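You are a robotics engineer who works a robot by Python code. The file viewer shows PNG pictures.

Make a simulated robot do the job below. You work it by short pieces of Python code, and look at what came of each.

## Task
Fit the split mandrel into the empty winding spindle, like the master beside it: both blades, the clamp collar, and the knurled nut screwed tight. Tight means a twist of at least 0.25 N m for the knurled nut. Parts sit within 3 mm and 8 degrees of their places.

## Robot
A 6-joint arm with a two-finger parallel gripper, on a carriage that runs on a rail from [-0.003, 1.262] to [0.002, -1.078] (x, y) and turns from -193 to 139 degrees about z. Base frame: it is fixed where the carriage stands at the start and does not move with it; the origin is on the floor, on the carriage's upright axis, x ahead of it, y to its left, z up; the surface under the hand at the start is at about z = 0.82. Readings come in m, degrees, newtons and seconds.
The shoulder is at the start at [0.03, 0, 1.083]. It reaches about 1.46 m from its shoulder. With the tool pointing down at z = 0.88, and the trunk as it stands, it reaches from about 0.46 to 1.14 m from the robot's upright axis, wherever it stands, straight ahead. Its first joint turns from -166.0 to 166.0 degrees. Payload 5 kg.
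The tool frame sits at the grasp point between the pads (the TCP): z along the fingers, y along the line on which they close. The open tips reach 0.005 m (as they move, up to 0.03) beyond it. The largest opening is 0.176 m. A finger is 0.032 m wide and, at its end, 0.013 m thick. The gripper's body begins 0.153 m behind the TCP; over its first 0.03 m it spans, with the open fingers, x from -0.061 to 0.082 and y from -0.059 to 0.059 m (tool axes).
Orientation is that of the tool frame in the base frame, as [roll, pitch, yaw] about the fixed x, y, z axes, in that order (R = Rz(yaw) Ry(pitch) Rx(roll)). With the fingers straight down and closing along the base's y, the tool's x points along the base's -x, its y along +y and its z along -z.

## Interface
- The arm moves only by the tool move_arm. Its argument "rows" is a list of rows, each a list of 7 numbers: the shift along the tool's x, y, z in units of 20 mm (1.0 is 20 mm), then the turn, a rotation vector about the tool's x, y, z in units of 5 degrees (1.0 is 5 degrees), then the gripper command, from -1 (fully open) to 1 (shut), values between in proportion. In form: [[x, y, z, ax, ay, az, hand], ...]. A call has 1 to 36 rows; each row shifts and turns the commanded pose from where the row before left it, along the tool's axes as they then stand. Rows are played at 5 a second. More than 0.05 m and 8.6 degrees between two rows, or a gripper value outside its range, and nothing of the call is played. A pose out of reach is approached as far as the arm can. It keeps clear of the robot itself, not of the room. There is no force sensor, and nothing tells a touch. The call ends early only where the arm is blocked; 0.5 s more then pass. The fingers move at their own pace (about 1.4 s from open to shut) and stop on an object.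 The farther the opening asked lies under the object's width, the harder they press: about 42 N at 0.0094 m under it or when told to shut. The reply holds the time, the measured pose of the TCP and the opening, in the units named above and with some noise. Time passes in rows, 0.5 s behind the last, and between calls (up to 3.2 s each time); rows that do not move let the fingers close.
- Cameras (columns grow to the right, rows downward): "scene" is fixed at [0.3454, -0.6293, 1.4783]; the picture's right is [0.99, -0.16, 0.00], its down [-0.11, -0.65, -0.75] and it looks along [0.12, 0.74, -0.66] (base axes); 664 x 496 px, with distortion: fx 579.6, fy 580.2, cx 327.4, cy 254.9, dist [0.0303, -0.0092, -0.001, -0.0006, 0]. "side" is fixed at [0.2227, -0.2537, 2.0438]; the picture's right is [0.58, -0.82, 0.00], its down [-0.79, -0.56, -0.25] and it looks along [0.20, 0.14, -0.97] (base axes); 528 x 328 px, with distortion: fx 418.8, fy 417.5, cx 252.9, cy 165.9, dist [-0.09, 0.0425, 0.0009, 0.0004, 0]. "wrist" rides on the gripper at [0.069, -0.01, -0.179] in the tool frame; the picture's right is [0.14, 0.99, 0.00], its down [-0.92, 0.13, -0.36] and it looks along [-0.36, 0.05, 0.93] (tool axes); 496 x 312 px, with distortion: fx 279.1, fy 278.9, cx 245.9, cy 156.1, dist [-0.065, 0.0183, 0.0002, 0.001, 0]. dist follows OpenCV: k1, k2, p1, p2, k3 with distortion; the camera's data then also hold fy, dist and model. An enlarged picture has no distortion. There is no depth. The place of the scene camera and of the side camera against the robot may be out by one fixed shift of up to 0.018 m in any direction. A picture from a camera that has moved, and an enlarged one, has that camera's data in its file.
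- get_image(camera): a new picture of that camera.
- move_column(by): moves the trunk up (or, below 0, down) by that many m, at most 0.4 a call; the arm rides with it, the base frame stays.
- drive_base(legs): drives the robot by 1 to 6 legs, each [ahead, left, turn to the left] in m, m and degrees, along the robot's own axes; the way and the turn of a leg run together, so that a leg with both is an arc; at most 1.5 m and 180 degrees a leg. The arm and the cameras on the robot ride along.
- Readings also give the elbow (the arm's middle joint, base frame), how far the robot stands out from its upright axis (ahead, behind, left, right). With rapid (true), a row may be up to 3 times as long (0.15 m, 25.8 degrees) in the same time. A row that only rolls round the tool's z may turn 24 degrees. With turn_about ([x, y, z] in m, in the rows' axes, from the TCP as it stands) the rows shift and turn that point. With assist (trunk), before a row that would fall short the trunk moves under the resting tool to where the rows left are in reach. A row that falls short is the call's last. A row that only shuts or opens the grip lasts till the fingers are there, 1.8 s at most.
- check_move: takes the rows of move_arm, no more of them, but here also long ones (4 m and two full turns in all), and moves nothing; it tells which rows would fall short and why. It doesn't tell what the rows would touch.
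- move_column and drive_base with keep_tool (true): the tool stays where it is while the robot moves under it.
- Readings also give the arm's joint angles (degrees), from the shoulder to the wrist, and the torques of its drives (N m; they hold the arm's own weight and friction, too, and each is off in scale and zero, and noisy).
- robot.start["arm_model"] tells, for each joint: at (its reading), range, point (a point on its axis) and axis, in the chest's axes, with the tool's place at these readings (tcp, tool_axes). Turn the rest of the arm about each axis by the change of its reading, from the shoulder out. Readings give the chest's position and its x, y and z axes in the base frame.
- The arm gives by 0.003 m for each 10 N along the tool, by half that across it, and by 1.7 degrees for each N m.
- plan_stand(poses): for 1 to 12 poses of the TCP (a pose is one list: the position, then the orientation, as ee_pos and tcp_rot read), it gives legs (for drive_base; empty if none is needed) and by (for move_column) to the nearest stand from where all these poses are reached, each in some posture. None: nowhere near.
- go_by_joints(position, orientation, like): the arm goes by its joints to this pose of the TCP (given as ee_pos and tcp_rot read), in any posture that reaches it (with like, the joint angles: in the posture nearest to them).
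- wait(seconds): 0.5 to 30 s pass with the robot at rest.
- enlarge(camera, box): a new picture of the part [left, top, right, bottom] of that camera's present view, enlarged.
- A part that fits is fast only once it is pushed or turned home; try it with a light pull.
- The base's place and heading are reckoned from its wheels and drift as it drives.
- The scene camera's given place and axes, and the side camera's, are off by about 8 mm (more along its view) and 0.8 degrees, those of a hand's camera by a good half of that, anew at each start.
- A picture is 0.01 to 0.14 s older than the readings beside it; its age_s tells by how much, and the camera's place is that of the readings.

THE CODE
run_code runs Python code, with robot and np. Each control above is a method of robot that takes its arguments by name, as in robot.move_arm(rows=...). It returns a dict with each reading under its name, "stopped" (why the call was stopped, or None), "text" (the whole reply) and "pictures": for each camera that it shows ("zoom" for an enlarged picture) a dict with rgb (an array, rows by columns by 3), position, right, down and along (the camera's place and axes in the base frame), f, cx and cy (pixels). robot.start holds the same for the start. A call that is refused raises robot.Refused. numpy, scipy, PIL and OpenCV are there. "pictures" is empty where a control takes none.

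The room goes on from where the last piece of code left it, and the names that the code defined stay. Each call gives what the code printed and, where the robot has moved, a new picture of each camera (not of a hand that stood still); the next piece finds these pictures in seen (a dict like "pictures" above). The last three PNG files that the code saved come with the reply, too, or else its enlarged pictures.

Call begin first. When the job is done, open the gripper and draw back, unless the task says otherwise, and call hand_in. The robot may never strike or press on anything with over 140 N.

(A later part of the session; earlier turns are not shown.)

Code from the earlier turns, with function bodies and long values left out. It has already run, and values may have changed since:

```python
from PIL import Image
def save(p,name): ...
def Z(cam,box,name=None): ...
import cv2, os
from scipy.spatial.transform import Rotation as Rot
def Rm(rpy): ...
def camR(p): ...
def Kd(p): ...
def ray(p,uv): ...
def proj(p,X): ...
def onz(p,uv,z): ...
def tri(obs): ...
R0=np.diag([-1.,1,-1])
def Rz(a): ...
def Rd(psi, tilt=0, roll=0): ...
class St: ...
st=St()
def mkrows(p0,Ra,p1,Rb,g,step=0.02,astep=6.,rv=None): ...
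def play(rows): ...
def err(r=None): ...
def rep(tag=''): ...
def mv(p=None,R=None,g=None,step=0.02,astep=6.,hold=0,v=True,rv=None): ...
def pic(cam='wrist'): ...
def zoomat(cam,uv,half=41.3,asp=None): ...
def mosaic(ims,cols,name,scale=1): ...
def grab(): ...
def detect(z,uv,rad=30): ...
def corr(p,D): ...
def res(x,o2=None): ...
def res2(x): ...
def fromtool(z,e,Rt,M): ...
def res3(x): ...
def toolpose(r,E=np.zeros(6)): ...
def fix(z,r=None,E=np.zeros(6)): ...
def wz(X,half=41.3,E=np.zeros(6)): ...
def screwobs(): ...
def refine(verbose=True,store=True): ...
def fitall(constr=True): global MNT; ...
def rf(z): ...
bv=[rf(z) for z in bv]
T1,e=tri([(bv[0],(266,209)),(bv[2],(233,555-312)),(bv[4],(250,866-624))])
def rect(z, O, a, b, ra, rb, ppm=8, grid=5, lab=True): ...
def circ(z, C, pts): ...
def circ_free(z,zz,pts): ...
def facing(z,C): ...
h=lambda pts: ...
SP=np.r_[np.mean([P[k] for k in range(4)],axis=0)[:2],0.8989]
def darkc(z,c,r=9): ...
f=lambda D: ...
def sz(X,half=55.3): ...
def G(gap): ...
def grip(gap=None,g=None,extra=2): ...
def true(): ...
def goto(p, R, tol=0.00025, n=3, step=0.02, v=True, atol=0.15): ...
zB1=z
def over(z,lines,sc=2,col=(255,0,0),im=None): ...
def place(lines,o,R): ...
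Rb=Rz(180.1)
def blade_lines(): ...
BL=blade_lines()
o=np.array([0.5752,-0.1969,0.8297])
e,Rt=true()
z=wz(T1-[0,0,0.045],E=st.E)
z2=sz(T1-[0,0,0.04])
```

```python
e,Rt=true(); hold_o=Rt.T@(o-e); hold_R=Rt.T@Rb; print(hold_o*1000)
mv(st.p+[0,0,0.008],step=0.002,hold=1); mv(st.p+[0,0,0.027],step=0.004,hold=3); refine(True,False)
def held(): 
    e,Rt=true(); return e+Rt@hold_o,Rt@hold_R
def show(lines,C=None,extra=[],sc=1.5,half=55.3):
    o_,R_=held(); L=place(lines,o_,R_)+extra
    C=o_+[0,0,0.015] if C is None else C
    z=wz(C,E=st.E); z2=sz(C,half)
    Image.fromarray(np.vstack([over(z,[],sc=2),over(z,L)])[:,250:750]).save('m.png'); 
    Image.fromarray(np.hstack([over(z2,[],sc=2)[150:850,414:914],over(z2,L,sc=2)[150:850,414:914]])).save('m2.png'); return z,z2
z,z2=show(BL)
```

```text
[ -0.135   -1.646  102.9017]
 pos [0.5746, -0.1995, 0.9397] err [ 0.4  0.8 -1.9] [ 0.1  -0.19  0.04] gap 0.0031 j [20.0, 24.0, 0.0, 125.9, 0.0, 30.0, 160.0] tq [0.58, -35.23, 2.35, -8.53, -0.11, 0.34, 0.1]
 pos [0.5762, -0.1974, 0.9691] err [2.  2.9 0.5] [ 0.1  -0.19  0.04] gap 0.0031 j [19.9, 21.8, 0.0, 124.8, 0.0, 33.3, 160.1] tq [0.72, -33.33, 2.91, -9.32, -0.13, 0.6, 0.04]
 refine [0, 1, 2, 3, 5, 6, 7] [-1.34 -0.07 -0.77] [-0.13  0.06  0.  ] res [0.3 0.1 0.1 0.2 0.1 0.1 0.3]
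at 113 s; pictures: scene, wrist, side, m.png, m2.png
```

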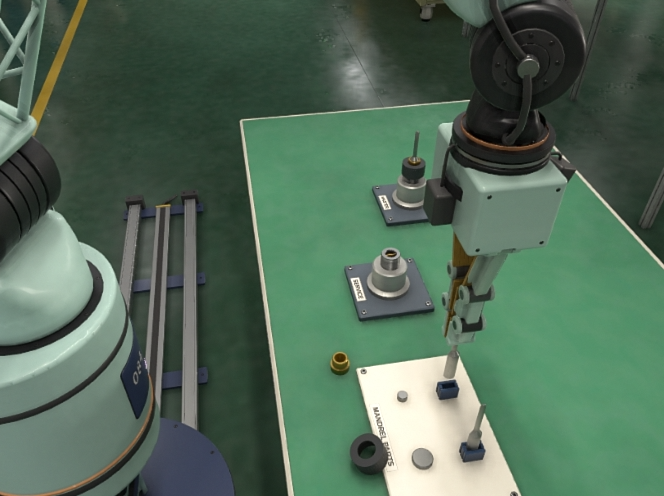

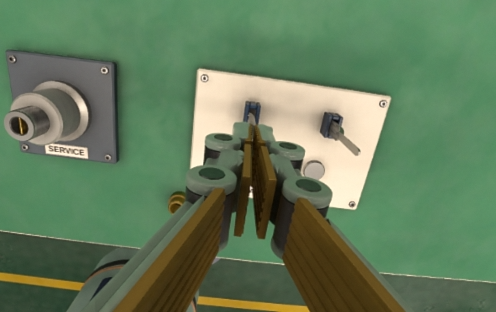

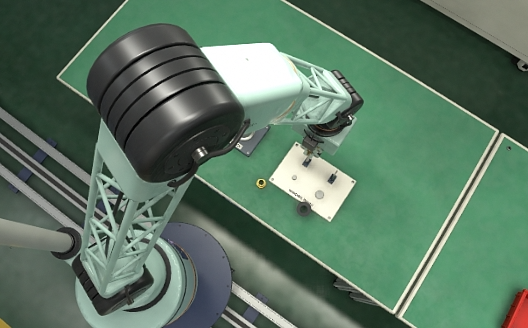

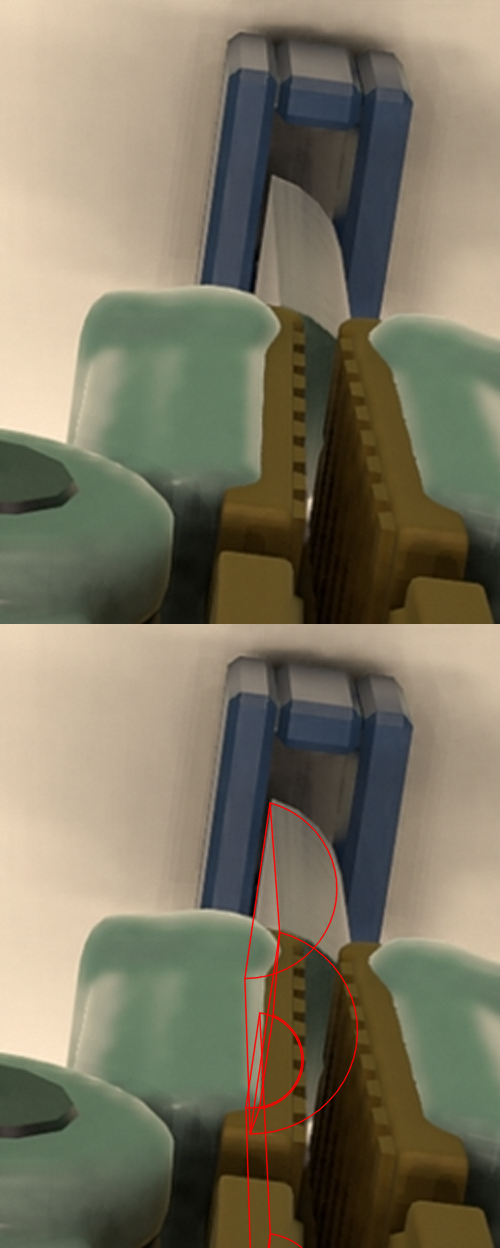

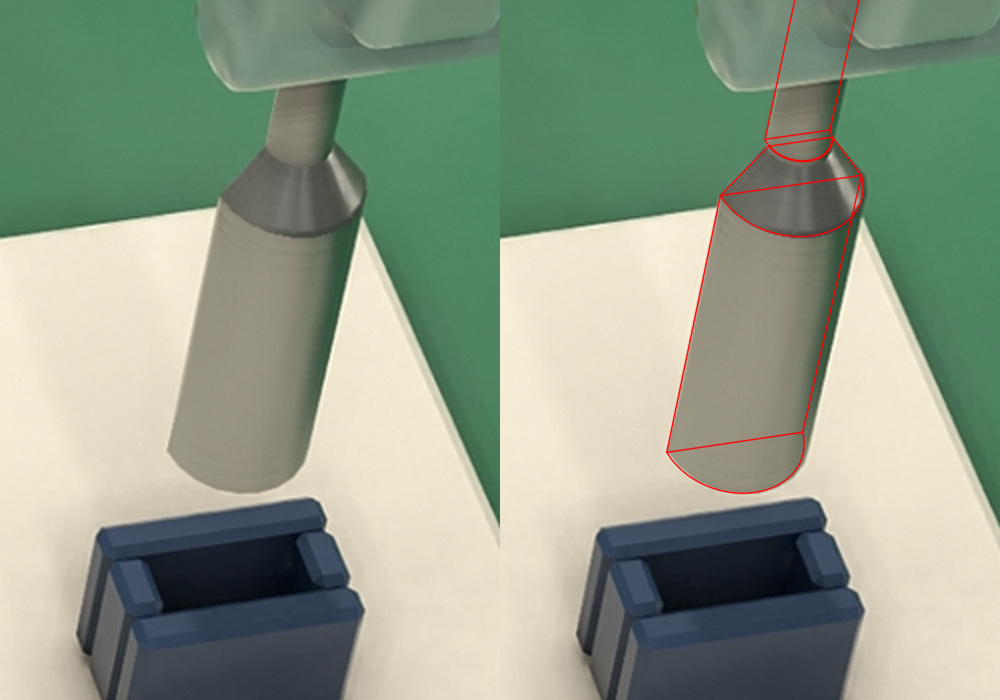

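```python
hold_o=hold_o+np.array([0.0002,0.0001,0])
def tool_for(o_,R_):
    Rt=R_@hold_R.T; return np.array(o_)-Rt@hold_o,Rt
def circle(C,r,n=49): a=np.linspace(0,2*np.pi,n); return np.c_[C[0]+r*np.cos(a),C[1]+r*np.sin(a),np.full(n,C[2])]
DIV=0.3
SPL=[circle(SP,0.0091),circle(SP,0.014),place([np.array([[-.0083,0,-.0023],[.0083,0,-.0023]])],SP,Rz(DIV))[0]]
mv([0.575,-0.197,1.03],step=0.01,v=False); mv([0.56,-0.08,1.03],Rd(-90),step=0.012,v=False); mv([0.55,-0.04,1.03],Rd(0),v=False)
p,R=tool_for(SP+[0,0.0003,0.02],Rz(DIV)); mv(p+st.off,R,step=0.01,v=False)
p,R=tool_for(SP+[0,0.0003,0.008],Rz(DIV)); print(p,Rot.from_matrix(R@R0.T).as_euler('xyz',degrees=True))
goto(p,R,step=0.004,n=4); print(held()[0]-SP)
z,z2=show(BL,extra=SPL)
```

```text
[0.55   0.015  1.0098] [0.0185 0.0893 0.2018]
  off [-0.71  0.21  0.75] [ 0.2  -0.26  0.33] E [ 0.05 -0.57  0.76]
  off [ 0.29  0.22 -0.29] [-0.33 -0.17 -0.19] E [-0.25  0.14  0.32]
  off [ 0.39  0.11 -0.32] [-0.22  0.38 -0.18] E [0.05 0.13 0.29]
  off [-0.8   0.21  0.58] [0.26 0.24 0.31] E [-1.24 -0.57  0.38]
 pos [0.5504, 0.0158, 1.01] err [ 1.4  3.  -0.8] [0.   0.17 0.26] gap 0.0031 j [-1.5, 14.9, 0.0, 129.4, 0.4, 36.0, 0.6] tq [0.9, -29.03, 2.79, -9.08, 0.0, 0.43, -0.02]
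[-0.0012  0.001   0.0086]
at 127 s; pictures: scene, wrist, side, m.png, m2.png
```

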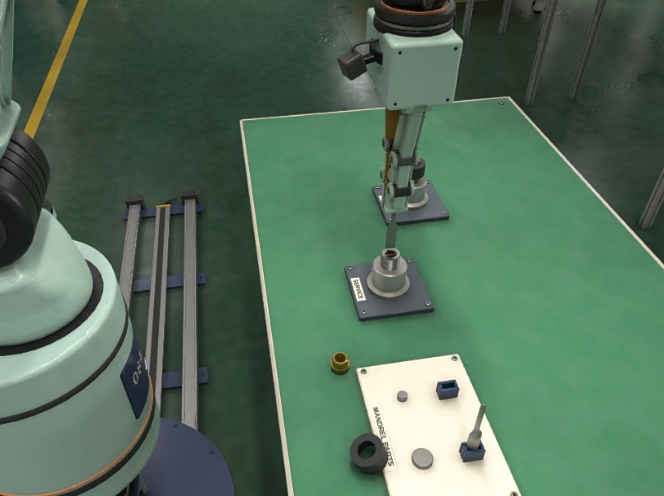

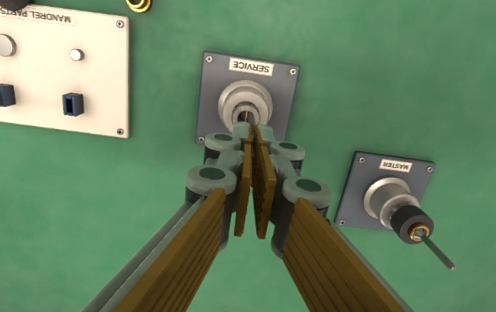

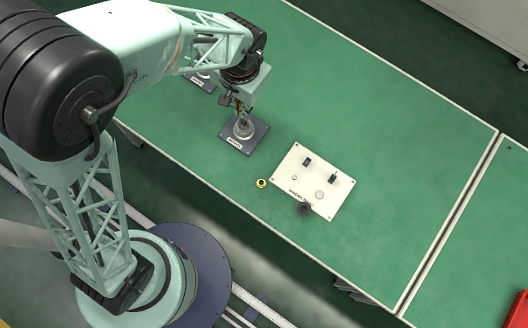

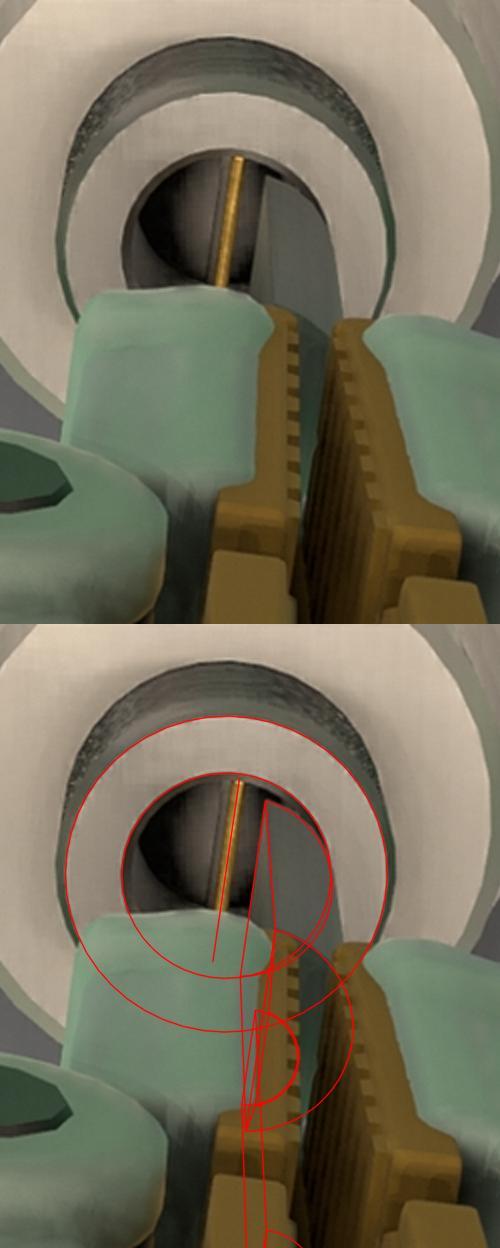

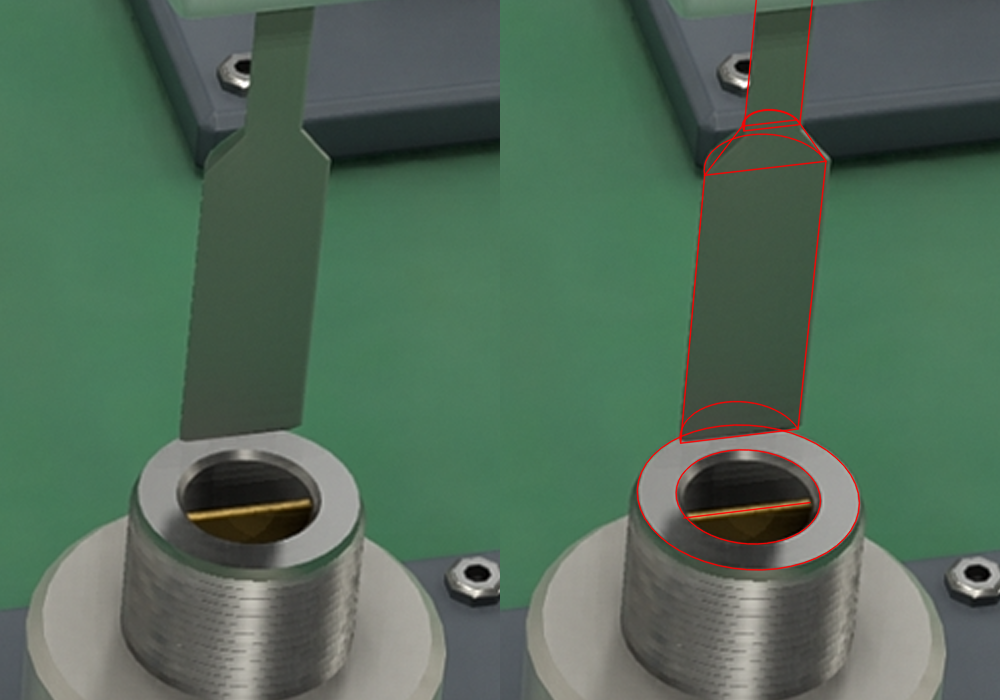

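```python
def status(tag=''):
    refine(False,False); o_,R_=held(); 
    tl=np.degrees(R_[:2,2]); yaw=np.degrees(np.arctan2(R_[1,0],R_[0,0]))
    print(tag,'part',((o_-SP)*1000).round(2),'lean',tl.round(2),'yaw',round(yaw,2),'cmd',((st.p-SP)*1000).round(2),'gap',st.r['finger_gap'],'tq',st.r['joint torques'])
    return o_-SP
def servo(xy,zs,gain=0.8):
    d=held()[0]-SP
    for zt in zs:
        c=np.r_[(np.array(xy)-d[:2])*gain,zt-d[2]]
        mv(st.p+c,step=0.001,hold=2,v=False); d=status()
    return d
servo([0,0.00025],[0.007,0.0055,0.004,0.0025,0.001])
z,z2=show(BL,extra=SPL)
```

```text
part [0.31 0.1  7.  ] lean [-0.14 -0.23] yaw 0.6 cmd [  0.27  -1.01 110.3 ] gap 0.0031 tq [0.01, -28.44, 2.15, -9.47, 0.1, 0.6, 0.19]
 part [0.41 0.25 5.06] lean [-0.26 -0.23] yaw 0.59 cmd [  0.02  -0.89 108.8 ] gap 0.0031 tq [0.86, -29.33, 2.5, -8.88, -0.01, 0.45, 0.19]
 part [0.39 0.22 3.99] lean [-0.26 -0.23] yaw 0.59 cmd [ -0.3   -0.89 107.74] gap 0.0031 tq [1.01, -28.63, 2.62, -9.65, -0.04, 0.61, 0.04]
 part [-0.35  0.35  2.5 ] lean [-0.25 -0.23] yaw 0.59 cmd [ -0.61  -0.87 106.24] gap 0.0031 tq [0.11, -29.29, 2.28, -8.55, -0.21, 0.5, 0.18]
 part [0.12 0.31 0.95] lean [-0.25 -0.22] yaw 0.59 cmd [ -0.33  -0.95 104.74] gap 0.0031 tq [0.44, -29.04, 1.91, -9.07, 0.06, 0.59, 0.06]
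at 132 s; pictures: scene, wrist, side, m.png, m2.png
```

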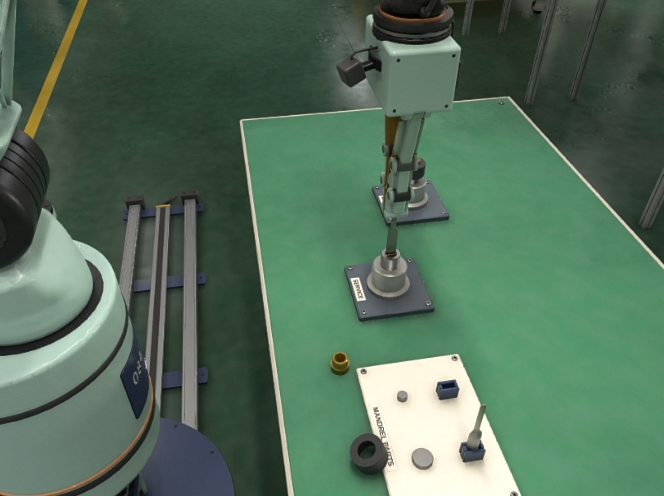

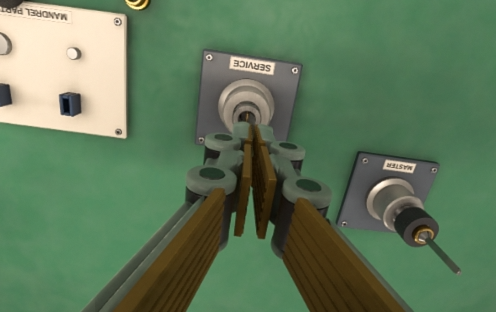

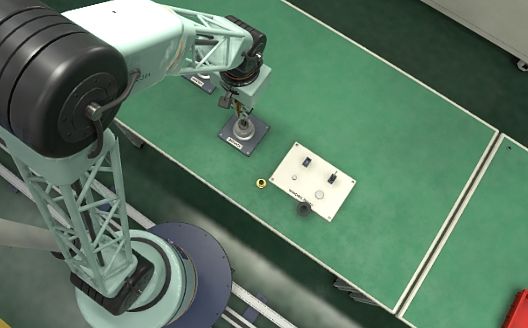

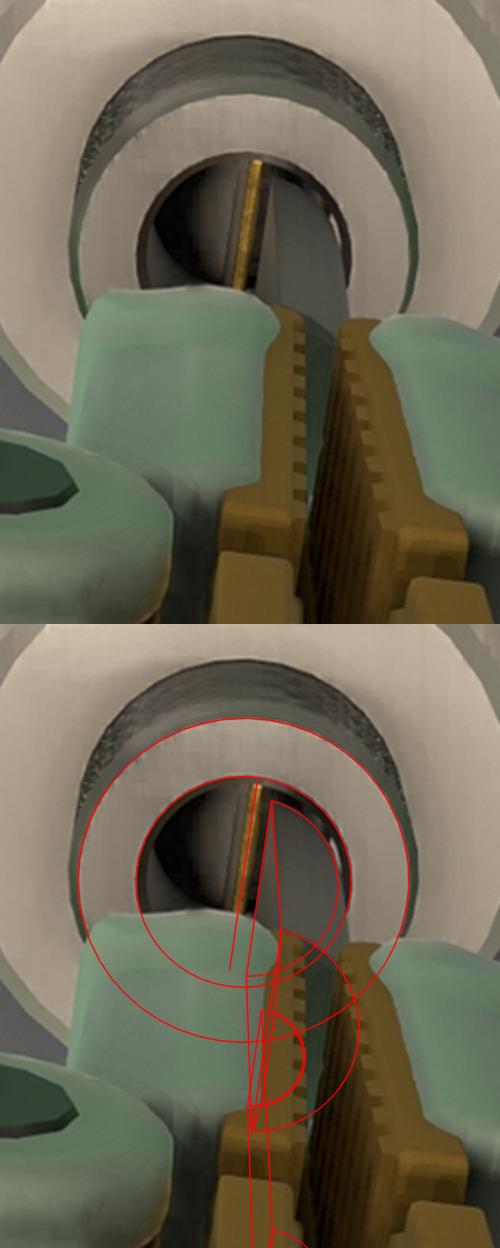

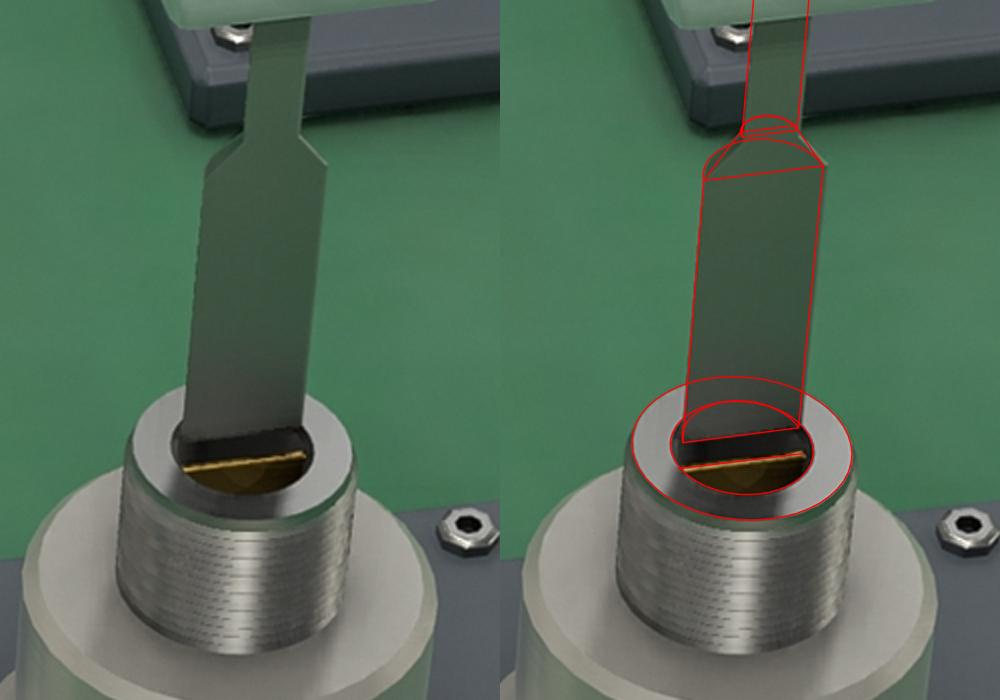

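```python
def descend(n,dz,xy=None,gain=0.4,maxlag=0.001):
    d=held()[0]-SP; lag0=(st.p[2]-d[2])
    for i in range(n):
        c=np.r_[(np.array(xy)-d[:2])*gain if xy is not None else np.zeros(2),-dz]
        mv(st.p+c,step=0.001,hold=1,v=False); d=status()
        lag=lag0-(st.p[2]-d[2])
        if lag>maxlag: print('lag',lag); break
    return d
descend(5,0.0012,[0,0.0001])
z,z2=show(BL,extra=SPL)
```

```text
part [ 0.    0.34 -0.26] lean [-0.25 -0.21] yaw 0.58 cmd [ -0.38  -1.03 103.54] gap 0.0031 tq [0.46, -28.77, 2.5, -8.94, -0.01, 0.35, 0.1]
 part [ 0.18  0.26 -1.43] lean [-0.25 -0.21] yaw 0.58 cmd [ -0.38  -1.13 102.34] gap 0.0031 tq [0.49, -29.62, 1.98, -8.82, 0.26, 0.24, -0.09]
 part [-0.11 -0.63 -2.52] lean [-0.23 -0.29] yaw 0.57 cmd [ -0.45  -1.2  101.14] gap 0.0031 tq [0.92, -29.35, 1.68, -9.09, -0.19, 0.44, 0.15]
 part [-0.37  0.16 -3.93] lean [-0.37 -0.19] yaw 0.6 cmd [-0.41 -0.91 99.94] gap 0.0031 tq [1.04, -28.3, 2.29, -9.35, 0.11, 0.5, 0.05]
 part [-0.24  0.27 -5.29] lean [-0.15 -0.25] yaw 0.59 cmd [-0.26 -0.93 98.74] gap 0.0031 tq [0.49, -29.32, 2.26, -8.3, -0.08, 0.42, 0.04]
at 136 s; pictures: scene, wrist, side, m.png, m2.png
```

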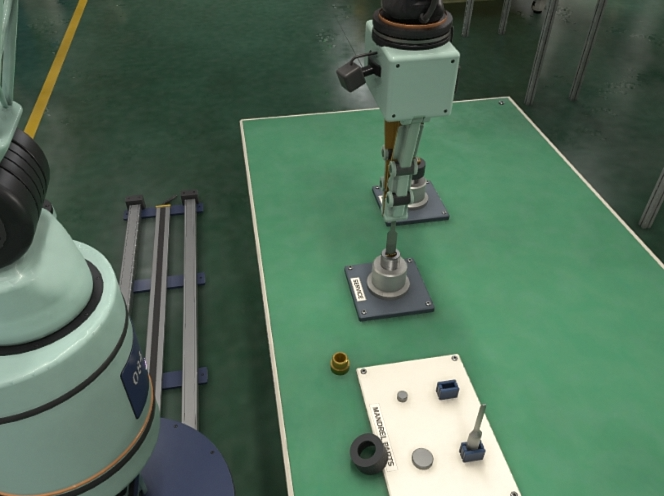

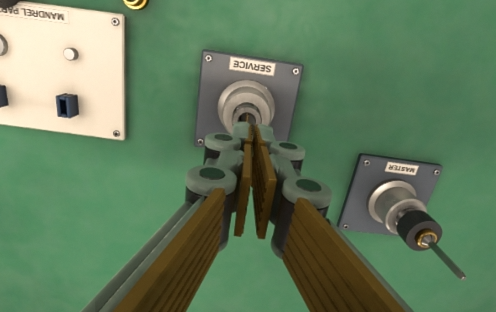

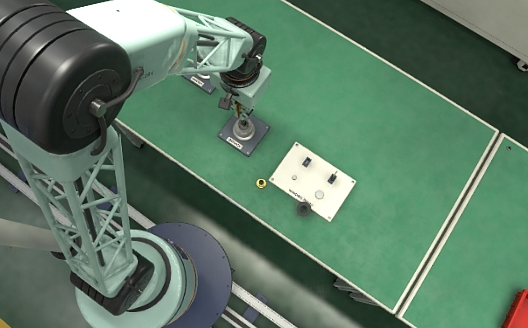

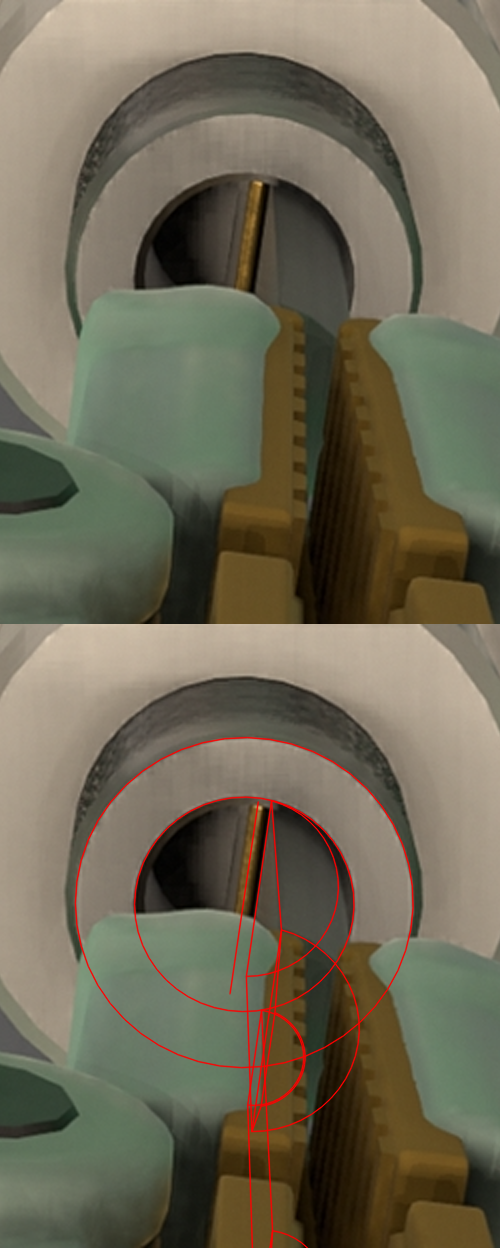

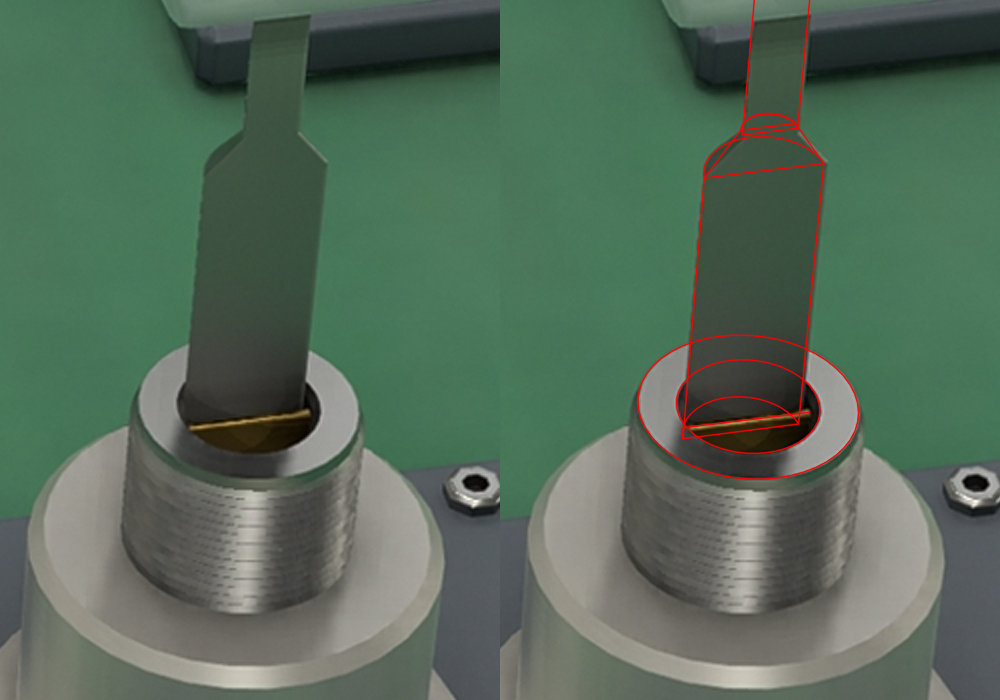

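```python
descend(6,0.002)
descend(6,0.001,maxlag=0.0012)
z,z2=show(BL,C=SP+[0,0,0.01],extra=SPL)
```

```text
part [-0.26  0.2  -6.96] lean [-0.18 -0.25] yaw 0.6 cmd [-0.26 -0.93 96.74] gap 0.0031 tq [0.94, -29.03, 2.55, -8.73, 0.05, 0.58, 0.07]
 part [-0.33  0.15 -9.12] lean [-0.17 -0.25] yaw 0.59 cmd [-0.26 -0.93 94.74] gap 0.0031 tq [0.53, -28.75, 2.17, -8.33, -0.18, 0.43, 0.15]
 part [ -0.31   0.19 -10.14] lean [-0.19 -0.25] yaw 0.59 cmd [-0.26 -0.93 92.74] gap 0.0031 tq [0.82, -29.82, 2.65, -8.64, 0.02, 0.5, 0.09]
lag 0.001147397166846531
 part [ -0.33   0.18 -11.39] lean [-0.17 -0.25] yaw 0.59 cmd [-0.26 -0.93 91.74] gap 0.0031 tq [1.08, -29.18, 2.12, -8.99, -0.05, 0.37, 0.05]
 part [ -0.34   0.21 -12.62] lean [-0.17 -0.25] yaw 0.58 cmd [-0.26 -0.93 90.74] gap 0.0031 tq [0.85, -28.54, 2.62, -8.04, 0.02, 0.56, -0.05]
 part [ -0.22   0.18 -14.25] lean [-0.17 -0.26] yaw 0.59 cmd [-0.26 -0.93 89.74] gap 0.0031 tq [0.9, -30.94, 3.04, -8.48, 0.02, 0.59, 0.08]
 part [ -0.08   0.16 -14.94] lean [-0.18 -0.26] yaw 0.59 cmd [-0.26 -0.93 88.74] gap 0.0031 tq [0.59, -29.74, 2.1, -8.82, -0.08, 0.66, 0.07]
 part [ -0.27   0.16 -14.76] lean [-0.17 -0.26] yaw 0.59 cmd [-0.26 -0.93 87.74] gap 0.0031 tq [0.48, -29.06, 2.59, -8.78, -0.03, 0.49, 0.06]
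 part [ -0.29   0.15 -16.13] lean [-0.2  -0.27] yaw 0.59 cmd [-0.26 -0.93 86.74] gap 0.0031 tq [0.86, -28.45, 1.99, -8.64, -0.15, 0.54, 0.1]
at 141 s; pictures: scene, wrist, side, m.png, m2.png
```

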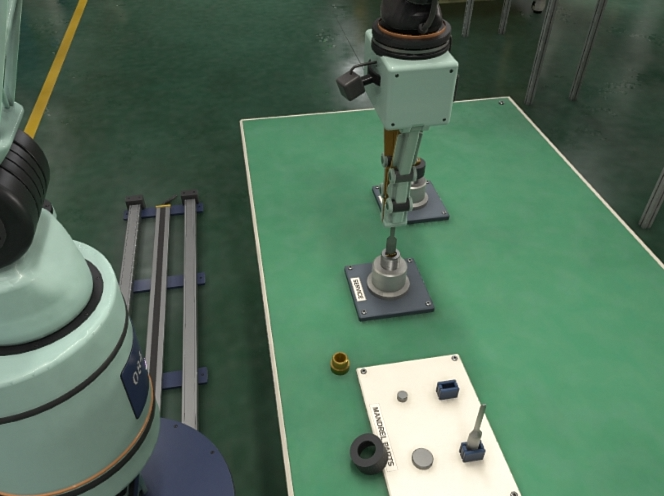

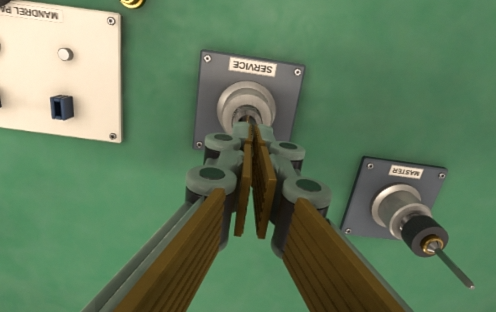

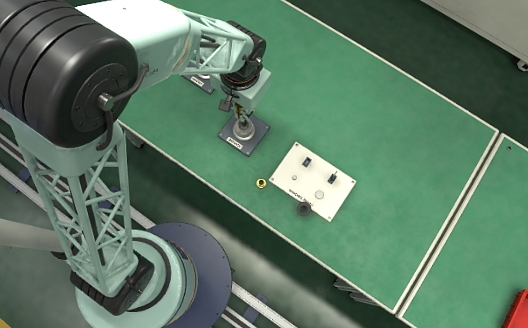

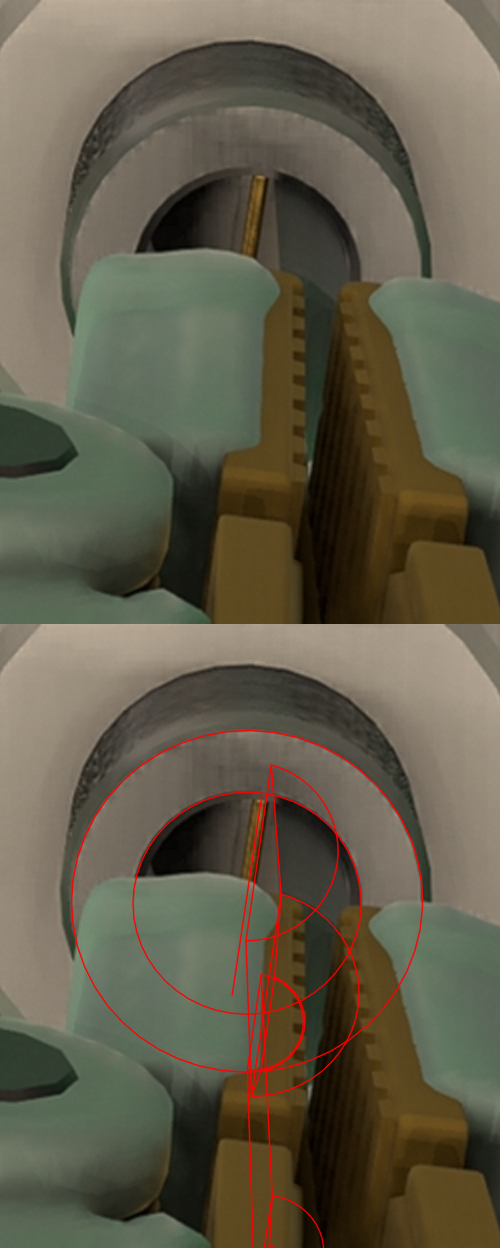

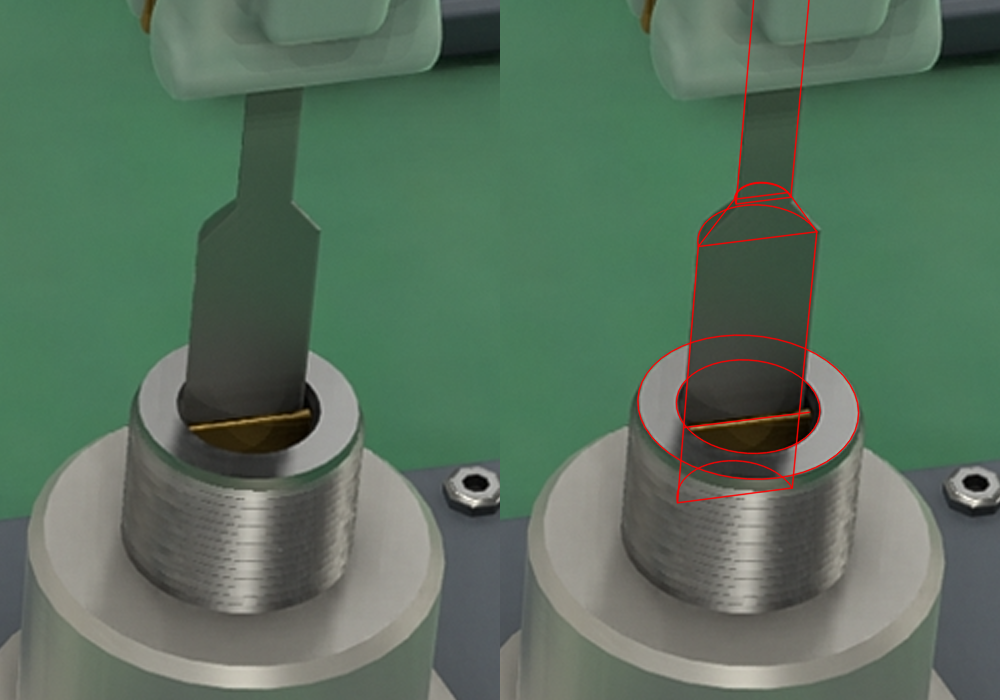

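```python
def tq(n=4):
    T=[robot.wait(seconds=0.5) for i in range(n)]; st.r=T[-1]
    return np.mean([r['joint torques'] for r in T],axis=0)
def press(n,dz,lim=4.0,t0=None):
    t0=tq() if t0 is None else t0
    for i in range(n):
        mv(st.p+[0,0,-dz],step=0.001,hold=1,v=False); t=tq(3); refine(False,False); d=held()[0]-SP
        print('part',(d*1000).round(2),'cmd',((st.p-SP)*1000).round(2),'dtq',(t-t0).round(2),st.r['finger_gap'])
        if t[1]-t0[1]>lim: break
    return t0
t0=press(10,0.001)
z,z2=show(BL,C=SP+[0,0,0.01],extra=SPL)
```

```text
part [ -0.03   0.72 -17.53] cmd [-0.26 -0.93 85.74] dtq [-0.41  0.17 -0.24 -0.03  0.38  0.12 -0.05] 0.0031
part [ -0.03   0.68 -18.67] cmd [-0.26 -0.93 84.74] dtq [-0.16 -0.02 -0.12 -0.12  0.12  0.04  0.01] 0.0031
part [ -0.04   0.63 -19.74] cmd [-0.26 -0.93 83.74] dtq [-0.21 -0.12 -0.25 -0.37  0.1   0.1   0.01] 0.0031
part [ -0.03   0.62 -19.72] cmd [-0.26 -0.93 82.74] dtq [ 0.12 -0.05 -0.02 -0.27  0.18  0.02 -0.02] 0.0031
part [ -0.16   0.5  -21.29] cmd [-0.26 -0.93 81.74] dtq [-0.03  0.5   0.19  0.21  0.08 -0.01  0.01] 0.0031
part [ -0.11   0.49 -21.31] cmd [-0.26 -0.93 80.74] dtq [ 0.01  0.91  0.12  0.65  0.05  0.03 -0.02] 0.0031
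part [ -0.05   0.48 -21.35] cmd [-0.26 -0.93 79.74] dtq [ 0.07  2.36 -0.12  1.24  0.05 -0.1  -0.03] 0.0031
part [  0.01   0.42 -21.4 ] cmd [-0.26 -0.93 78.74] dtq [ 0.05  3.23 -0.09  1.38  0.06 -0.12 -0.  ] 0.0031
part [  0.08   0.33 -21.47] cmd [-0.26 -0.93 77.74] dtq [ 0.07  4.11  0.07  1.85  0.03 -0.28  0.01] 0.0031
at 161 s; pictures: scene, wrist, side, m.png, m2.png
```

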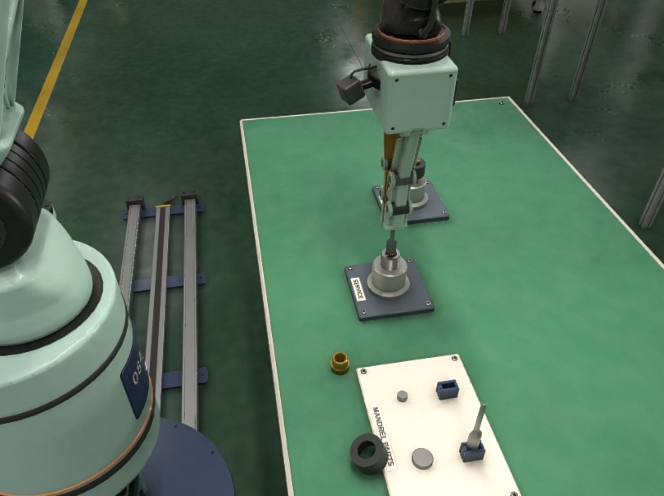

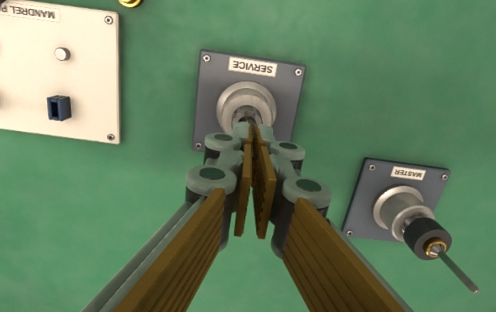

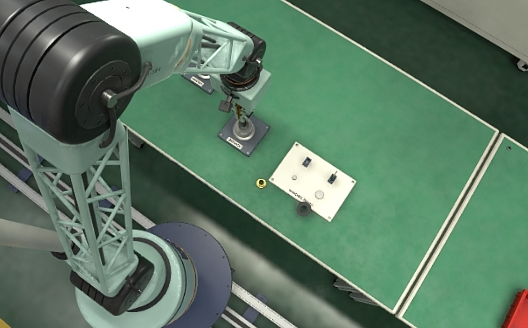

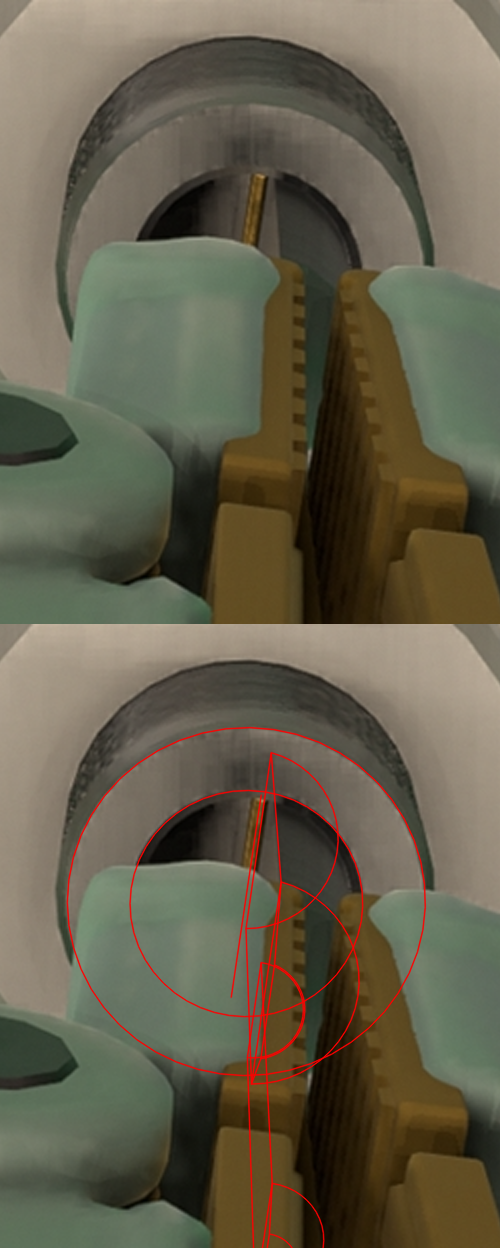

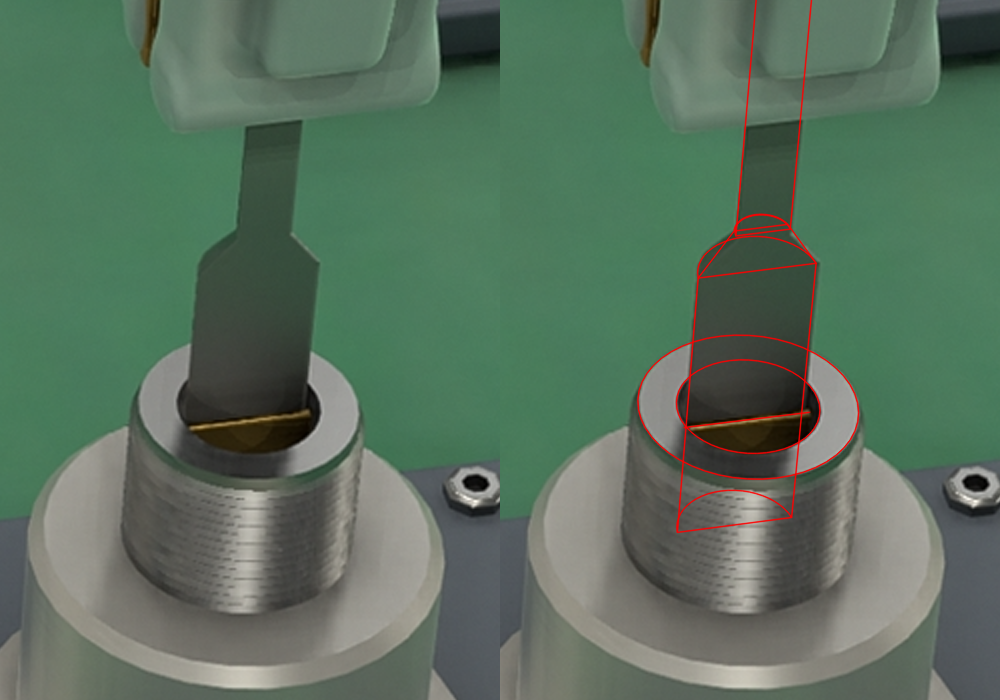

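```python
mv(st.p+[0,0,0.0035],step=0.001,hold=1)
grip(0.010); grip(0.025); refine(True,False)
z=wz(SP+[0,0,0.04],E=st.E); oA=SP+[0,0,-0.0213]
Image.fromarray(over(z,place(BL,oA,Rz(DIV)))).save('m.png')
mv(st.p+[0,0,0.05],step=0.006,hold=1)
z2=sz(SP+[0,0,0.035]); Image.fromarray(over(z2,place(BL,oA,Rz(DIV)),sc=1.5)).save('m2.png')
```

```text
pos [0.5496, 0.0157, 0.9798] err [ 0.1  3.4 -0.3] [ 0.   -0.23  0.26] gap 0.0031 j [-1.5, 17.2, 0.0, 131.2, 0.4, 31.5, 0.6] tq [0.65, -29.12, 2.54, -7.88, 0.09, 0.54, 0.02]
 refine [0, 1, 2, 4, 5, 8, 9] [0.46 1.07 0.66] [-0.03  0.01 -0.02] res [ 0.3  0.1 13.7  0.4  0.1  0.4  0.2]
 pos [0.55, 0.0151, 1.0315] err [0.5 2.8 1.4] [ 0.   -0.33  0.26] gap 0.0247 j [-1.5, 13.2, 0.0, 128.5, 0.4, 38.2, 0.7] tq [0.71, -26.87, 2.7, -9.7, -0.11, 0.32, -0.01]
at 167 s; pictures: scene, wrist, side, m.png, m2.png
```

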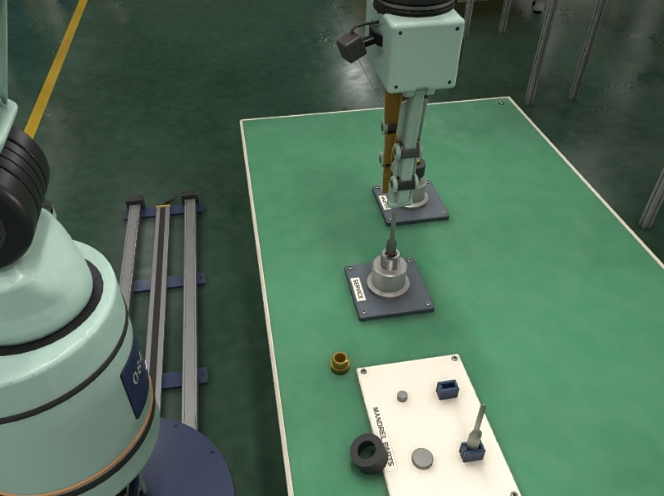

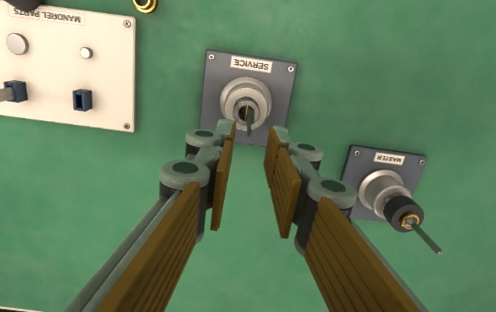

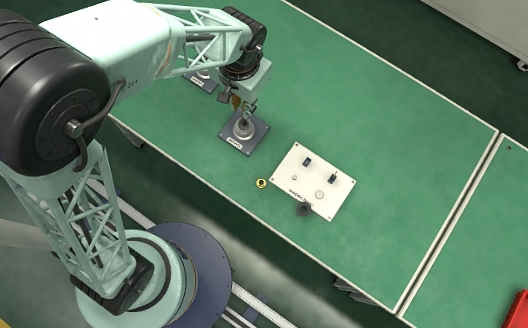

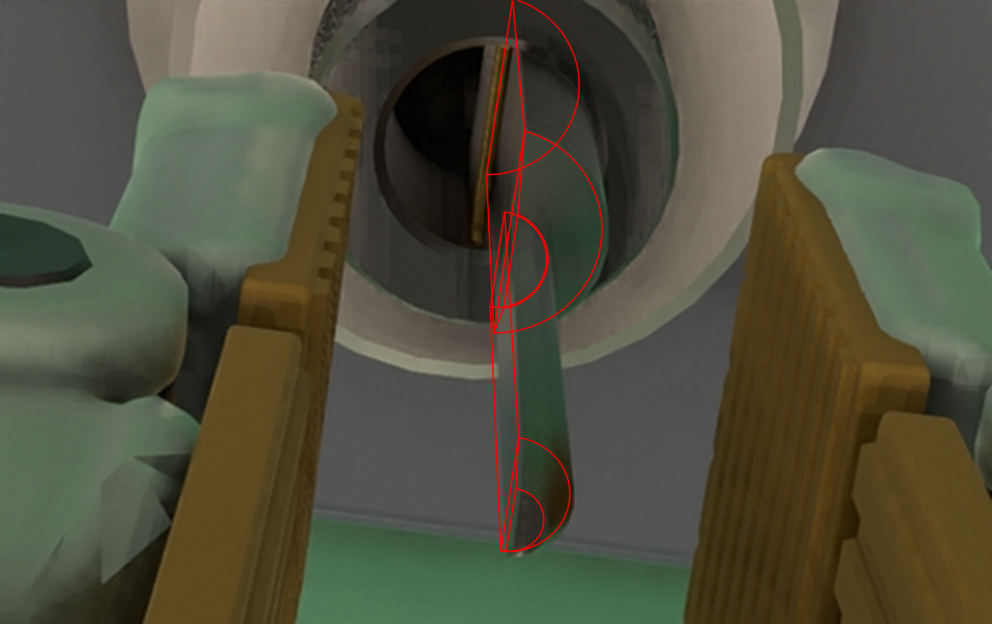

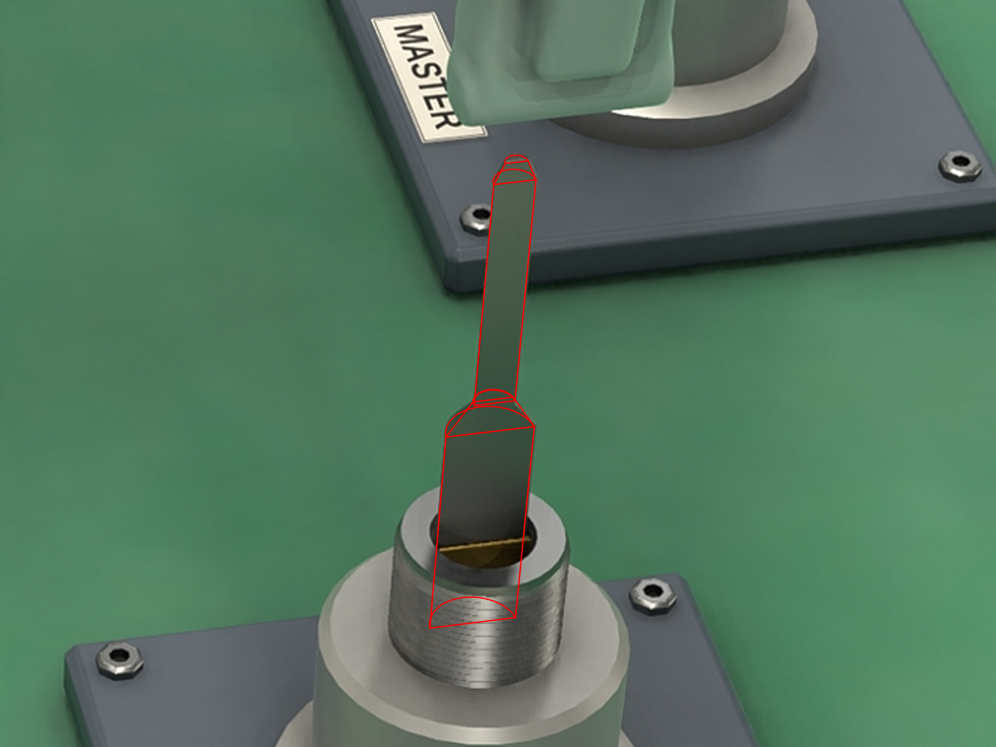

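```python
grip(0.03)
mv([0.575,-0.27,1.03],Rd(0.1),v=False)
mv(np.array([0.5753,-0.2882,0.975])+[0,-0.0015,0.001],Rd(0.1),step=0.01,hold=3); refine(True,False); print(true()[0])
o2=np.array([0.5754,-0.2865,0.8297])
z=wz(o2+[0,0,0.055],E=st.E); z2=sz(o2+[0,0,0.055])
Image.fromarray(over(z,place(BL,o2,Rb))).save('m.png'); Image.fromarray(over(z2,place(BL,o2,Rb),sc=1.5)).save('m2.png')
mosaic([over(rf(bv[3]),place(BL,o2,Rb))[:,300:700],over(rf(bv[5]),place(BL,o2,Rb))[:,300:700],over(rf(bv[1]),place(BL,o2,Rb))[:,300:700]],3,'m3.png')
```

```text
pos [0.5764, -0.2872, 0.9773] err [1.1 2.5 1.3] [-0.  -0.   0.4] gap 0.0301 j [27.7, 23.4, 0.0, 119.9, -0.1, 36.6, -28.1] tq [0.59, -36.56, 2.26, -8.86, -0.15, 0.43, 0.11]
 refine [0, 2, 4, 5] [-0.53  0.29 -0.08] [-0.03  0.   -0.  ] res [0.1 0.1 0.1 0.1]
[ 0.5759 -0.2869  0.9772]
at 173 s; pictures: scene, wrist, side, m.png, m2.png, m3.png
```

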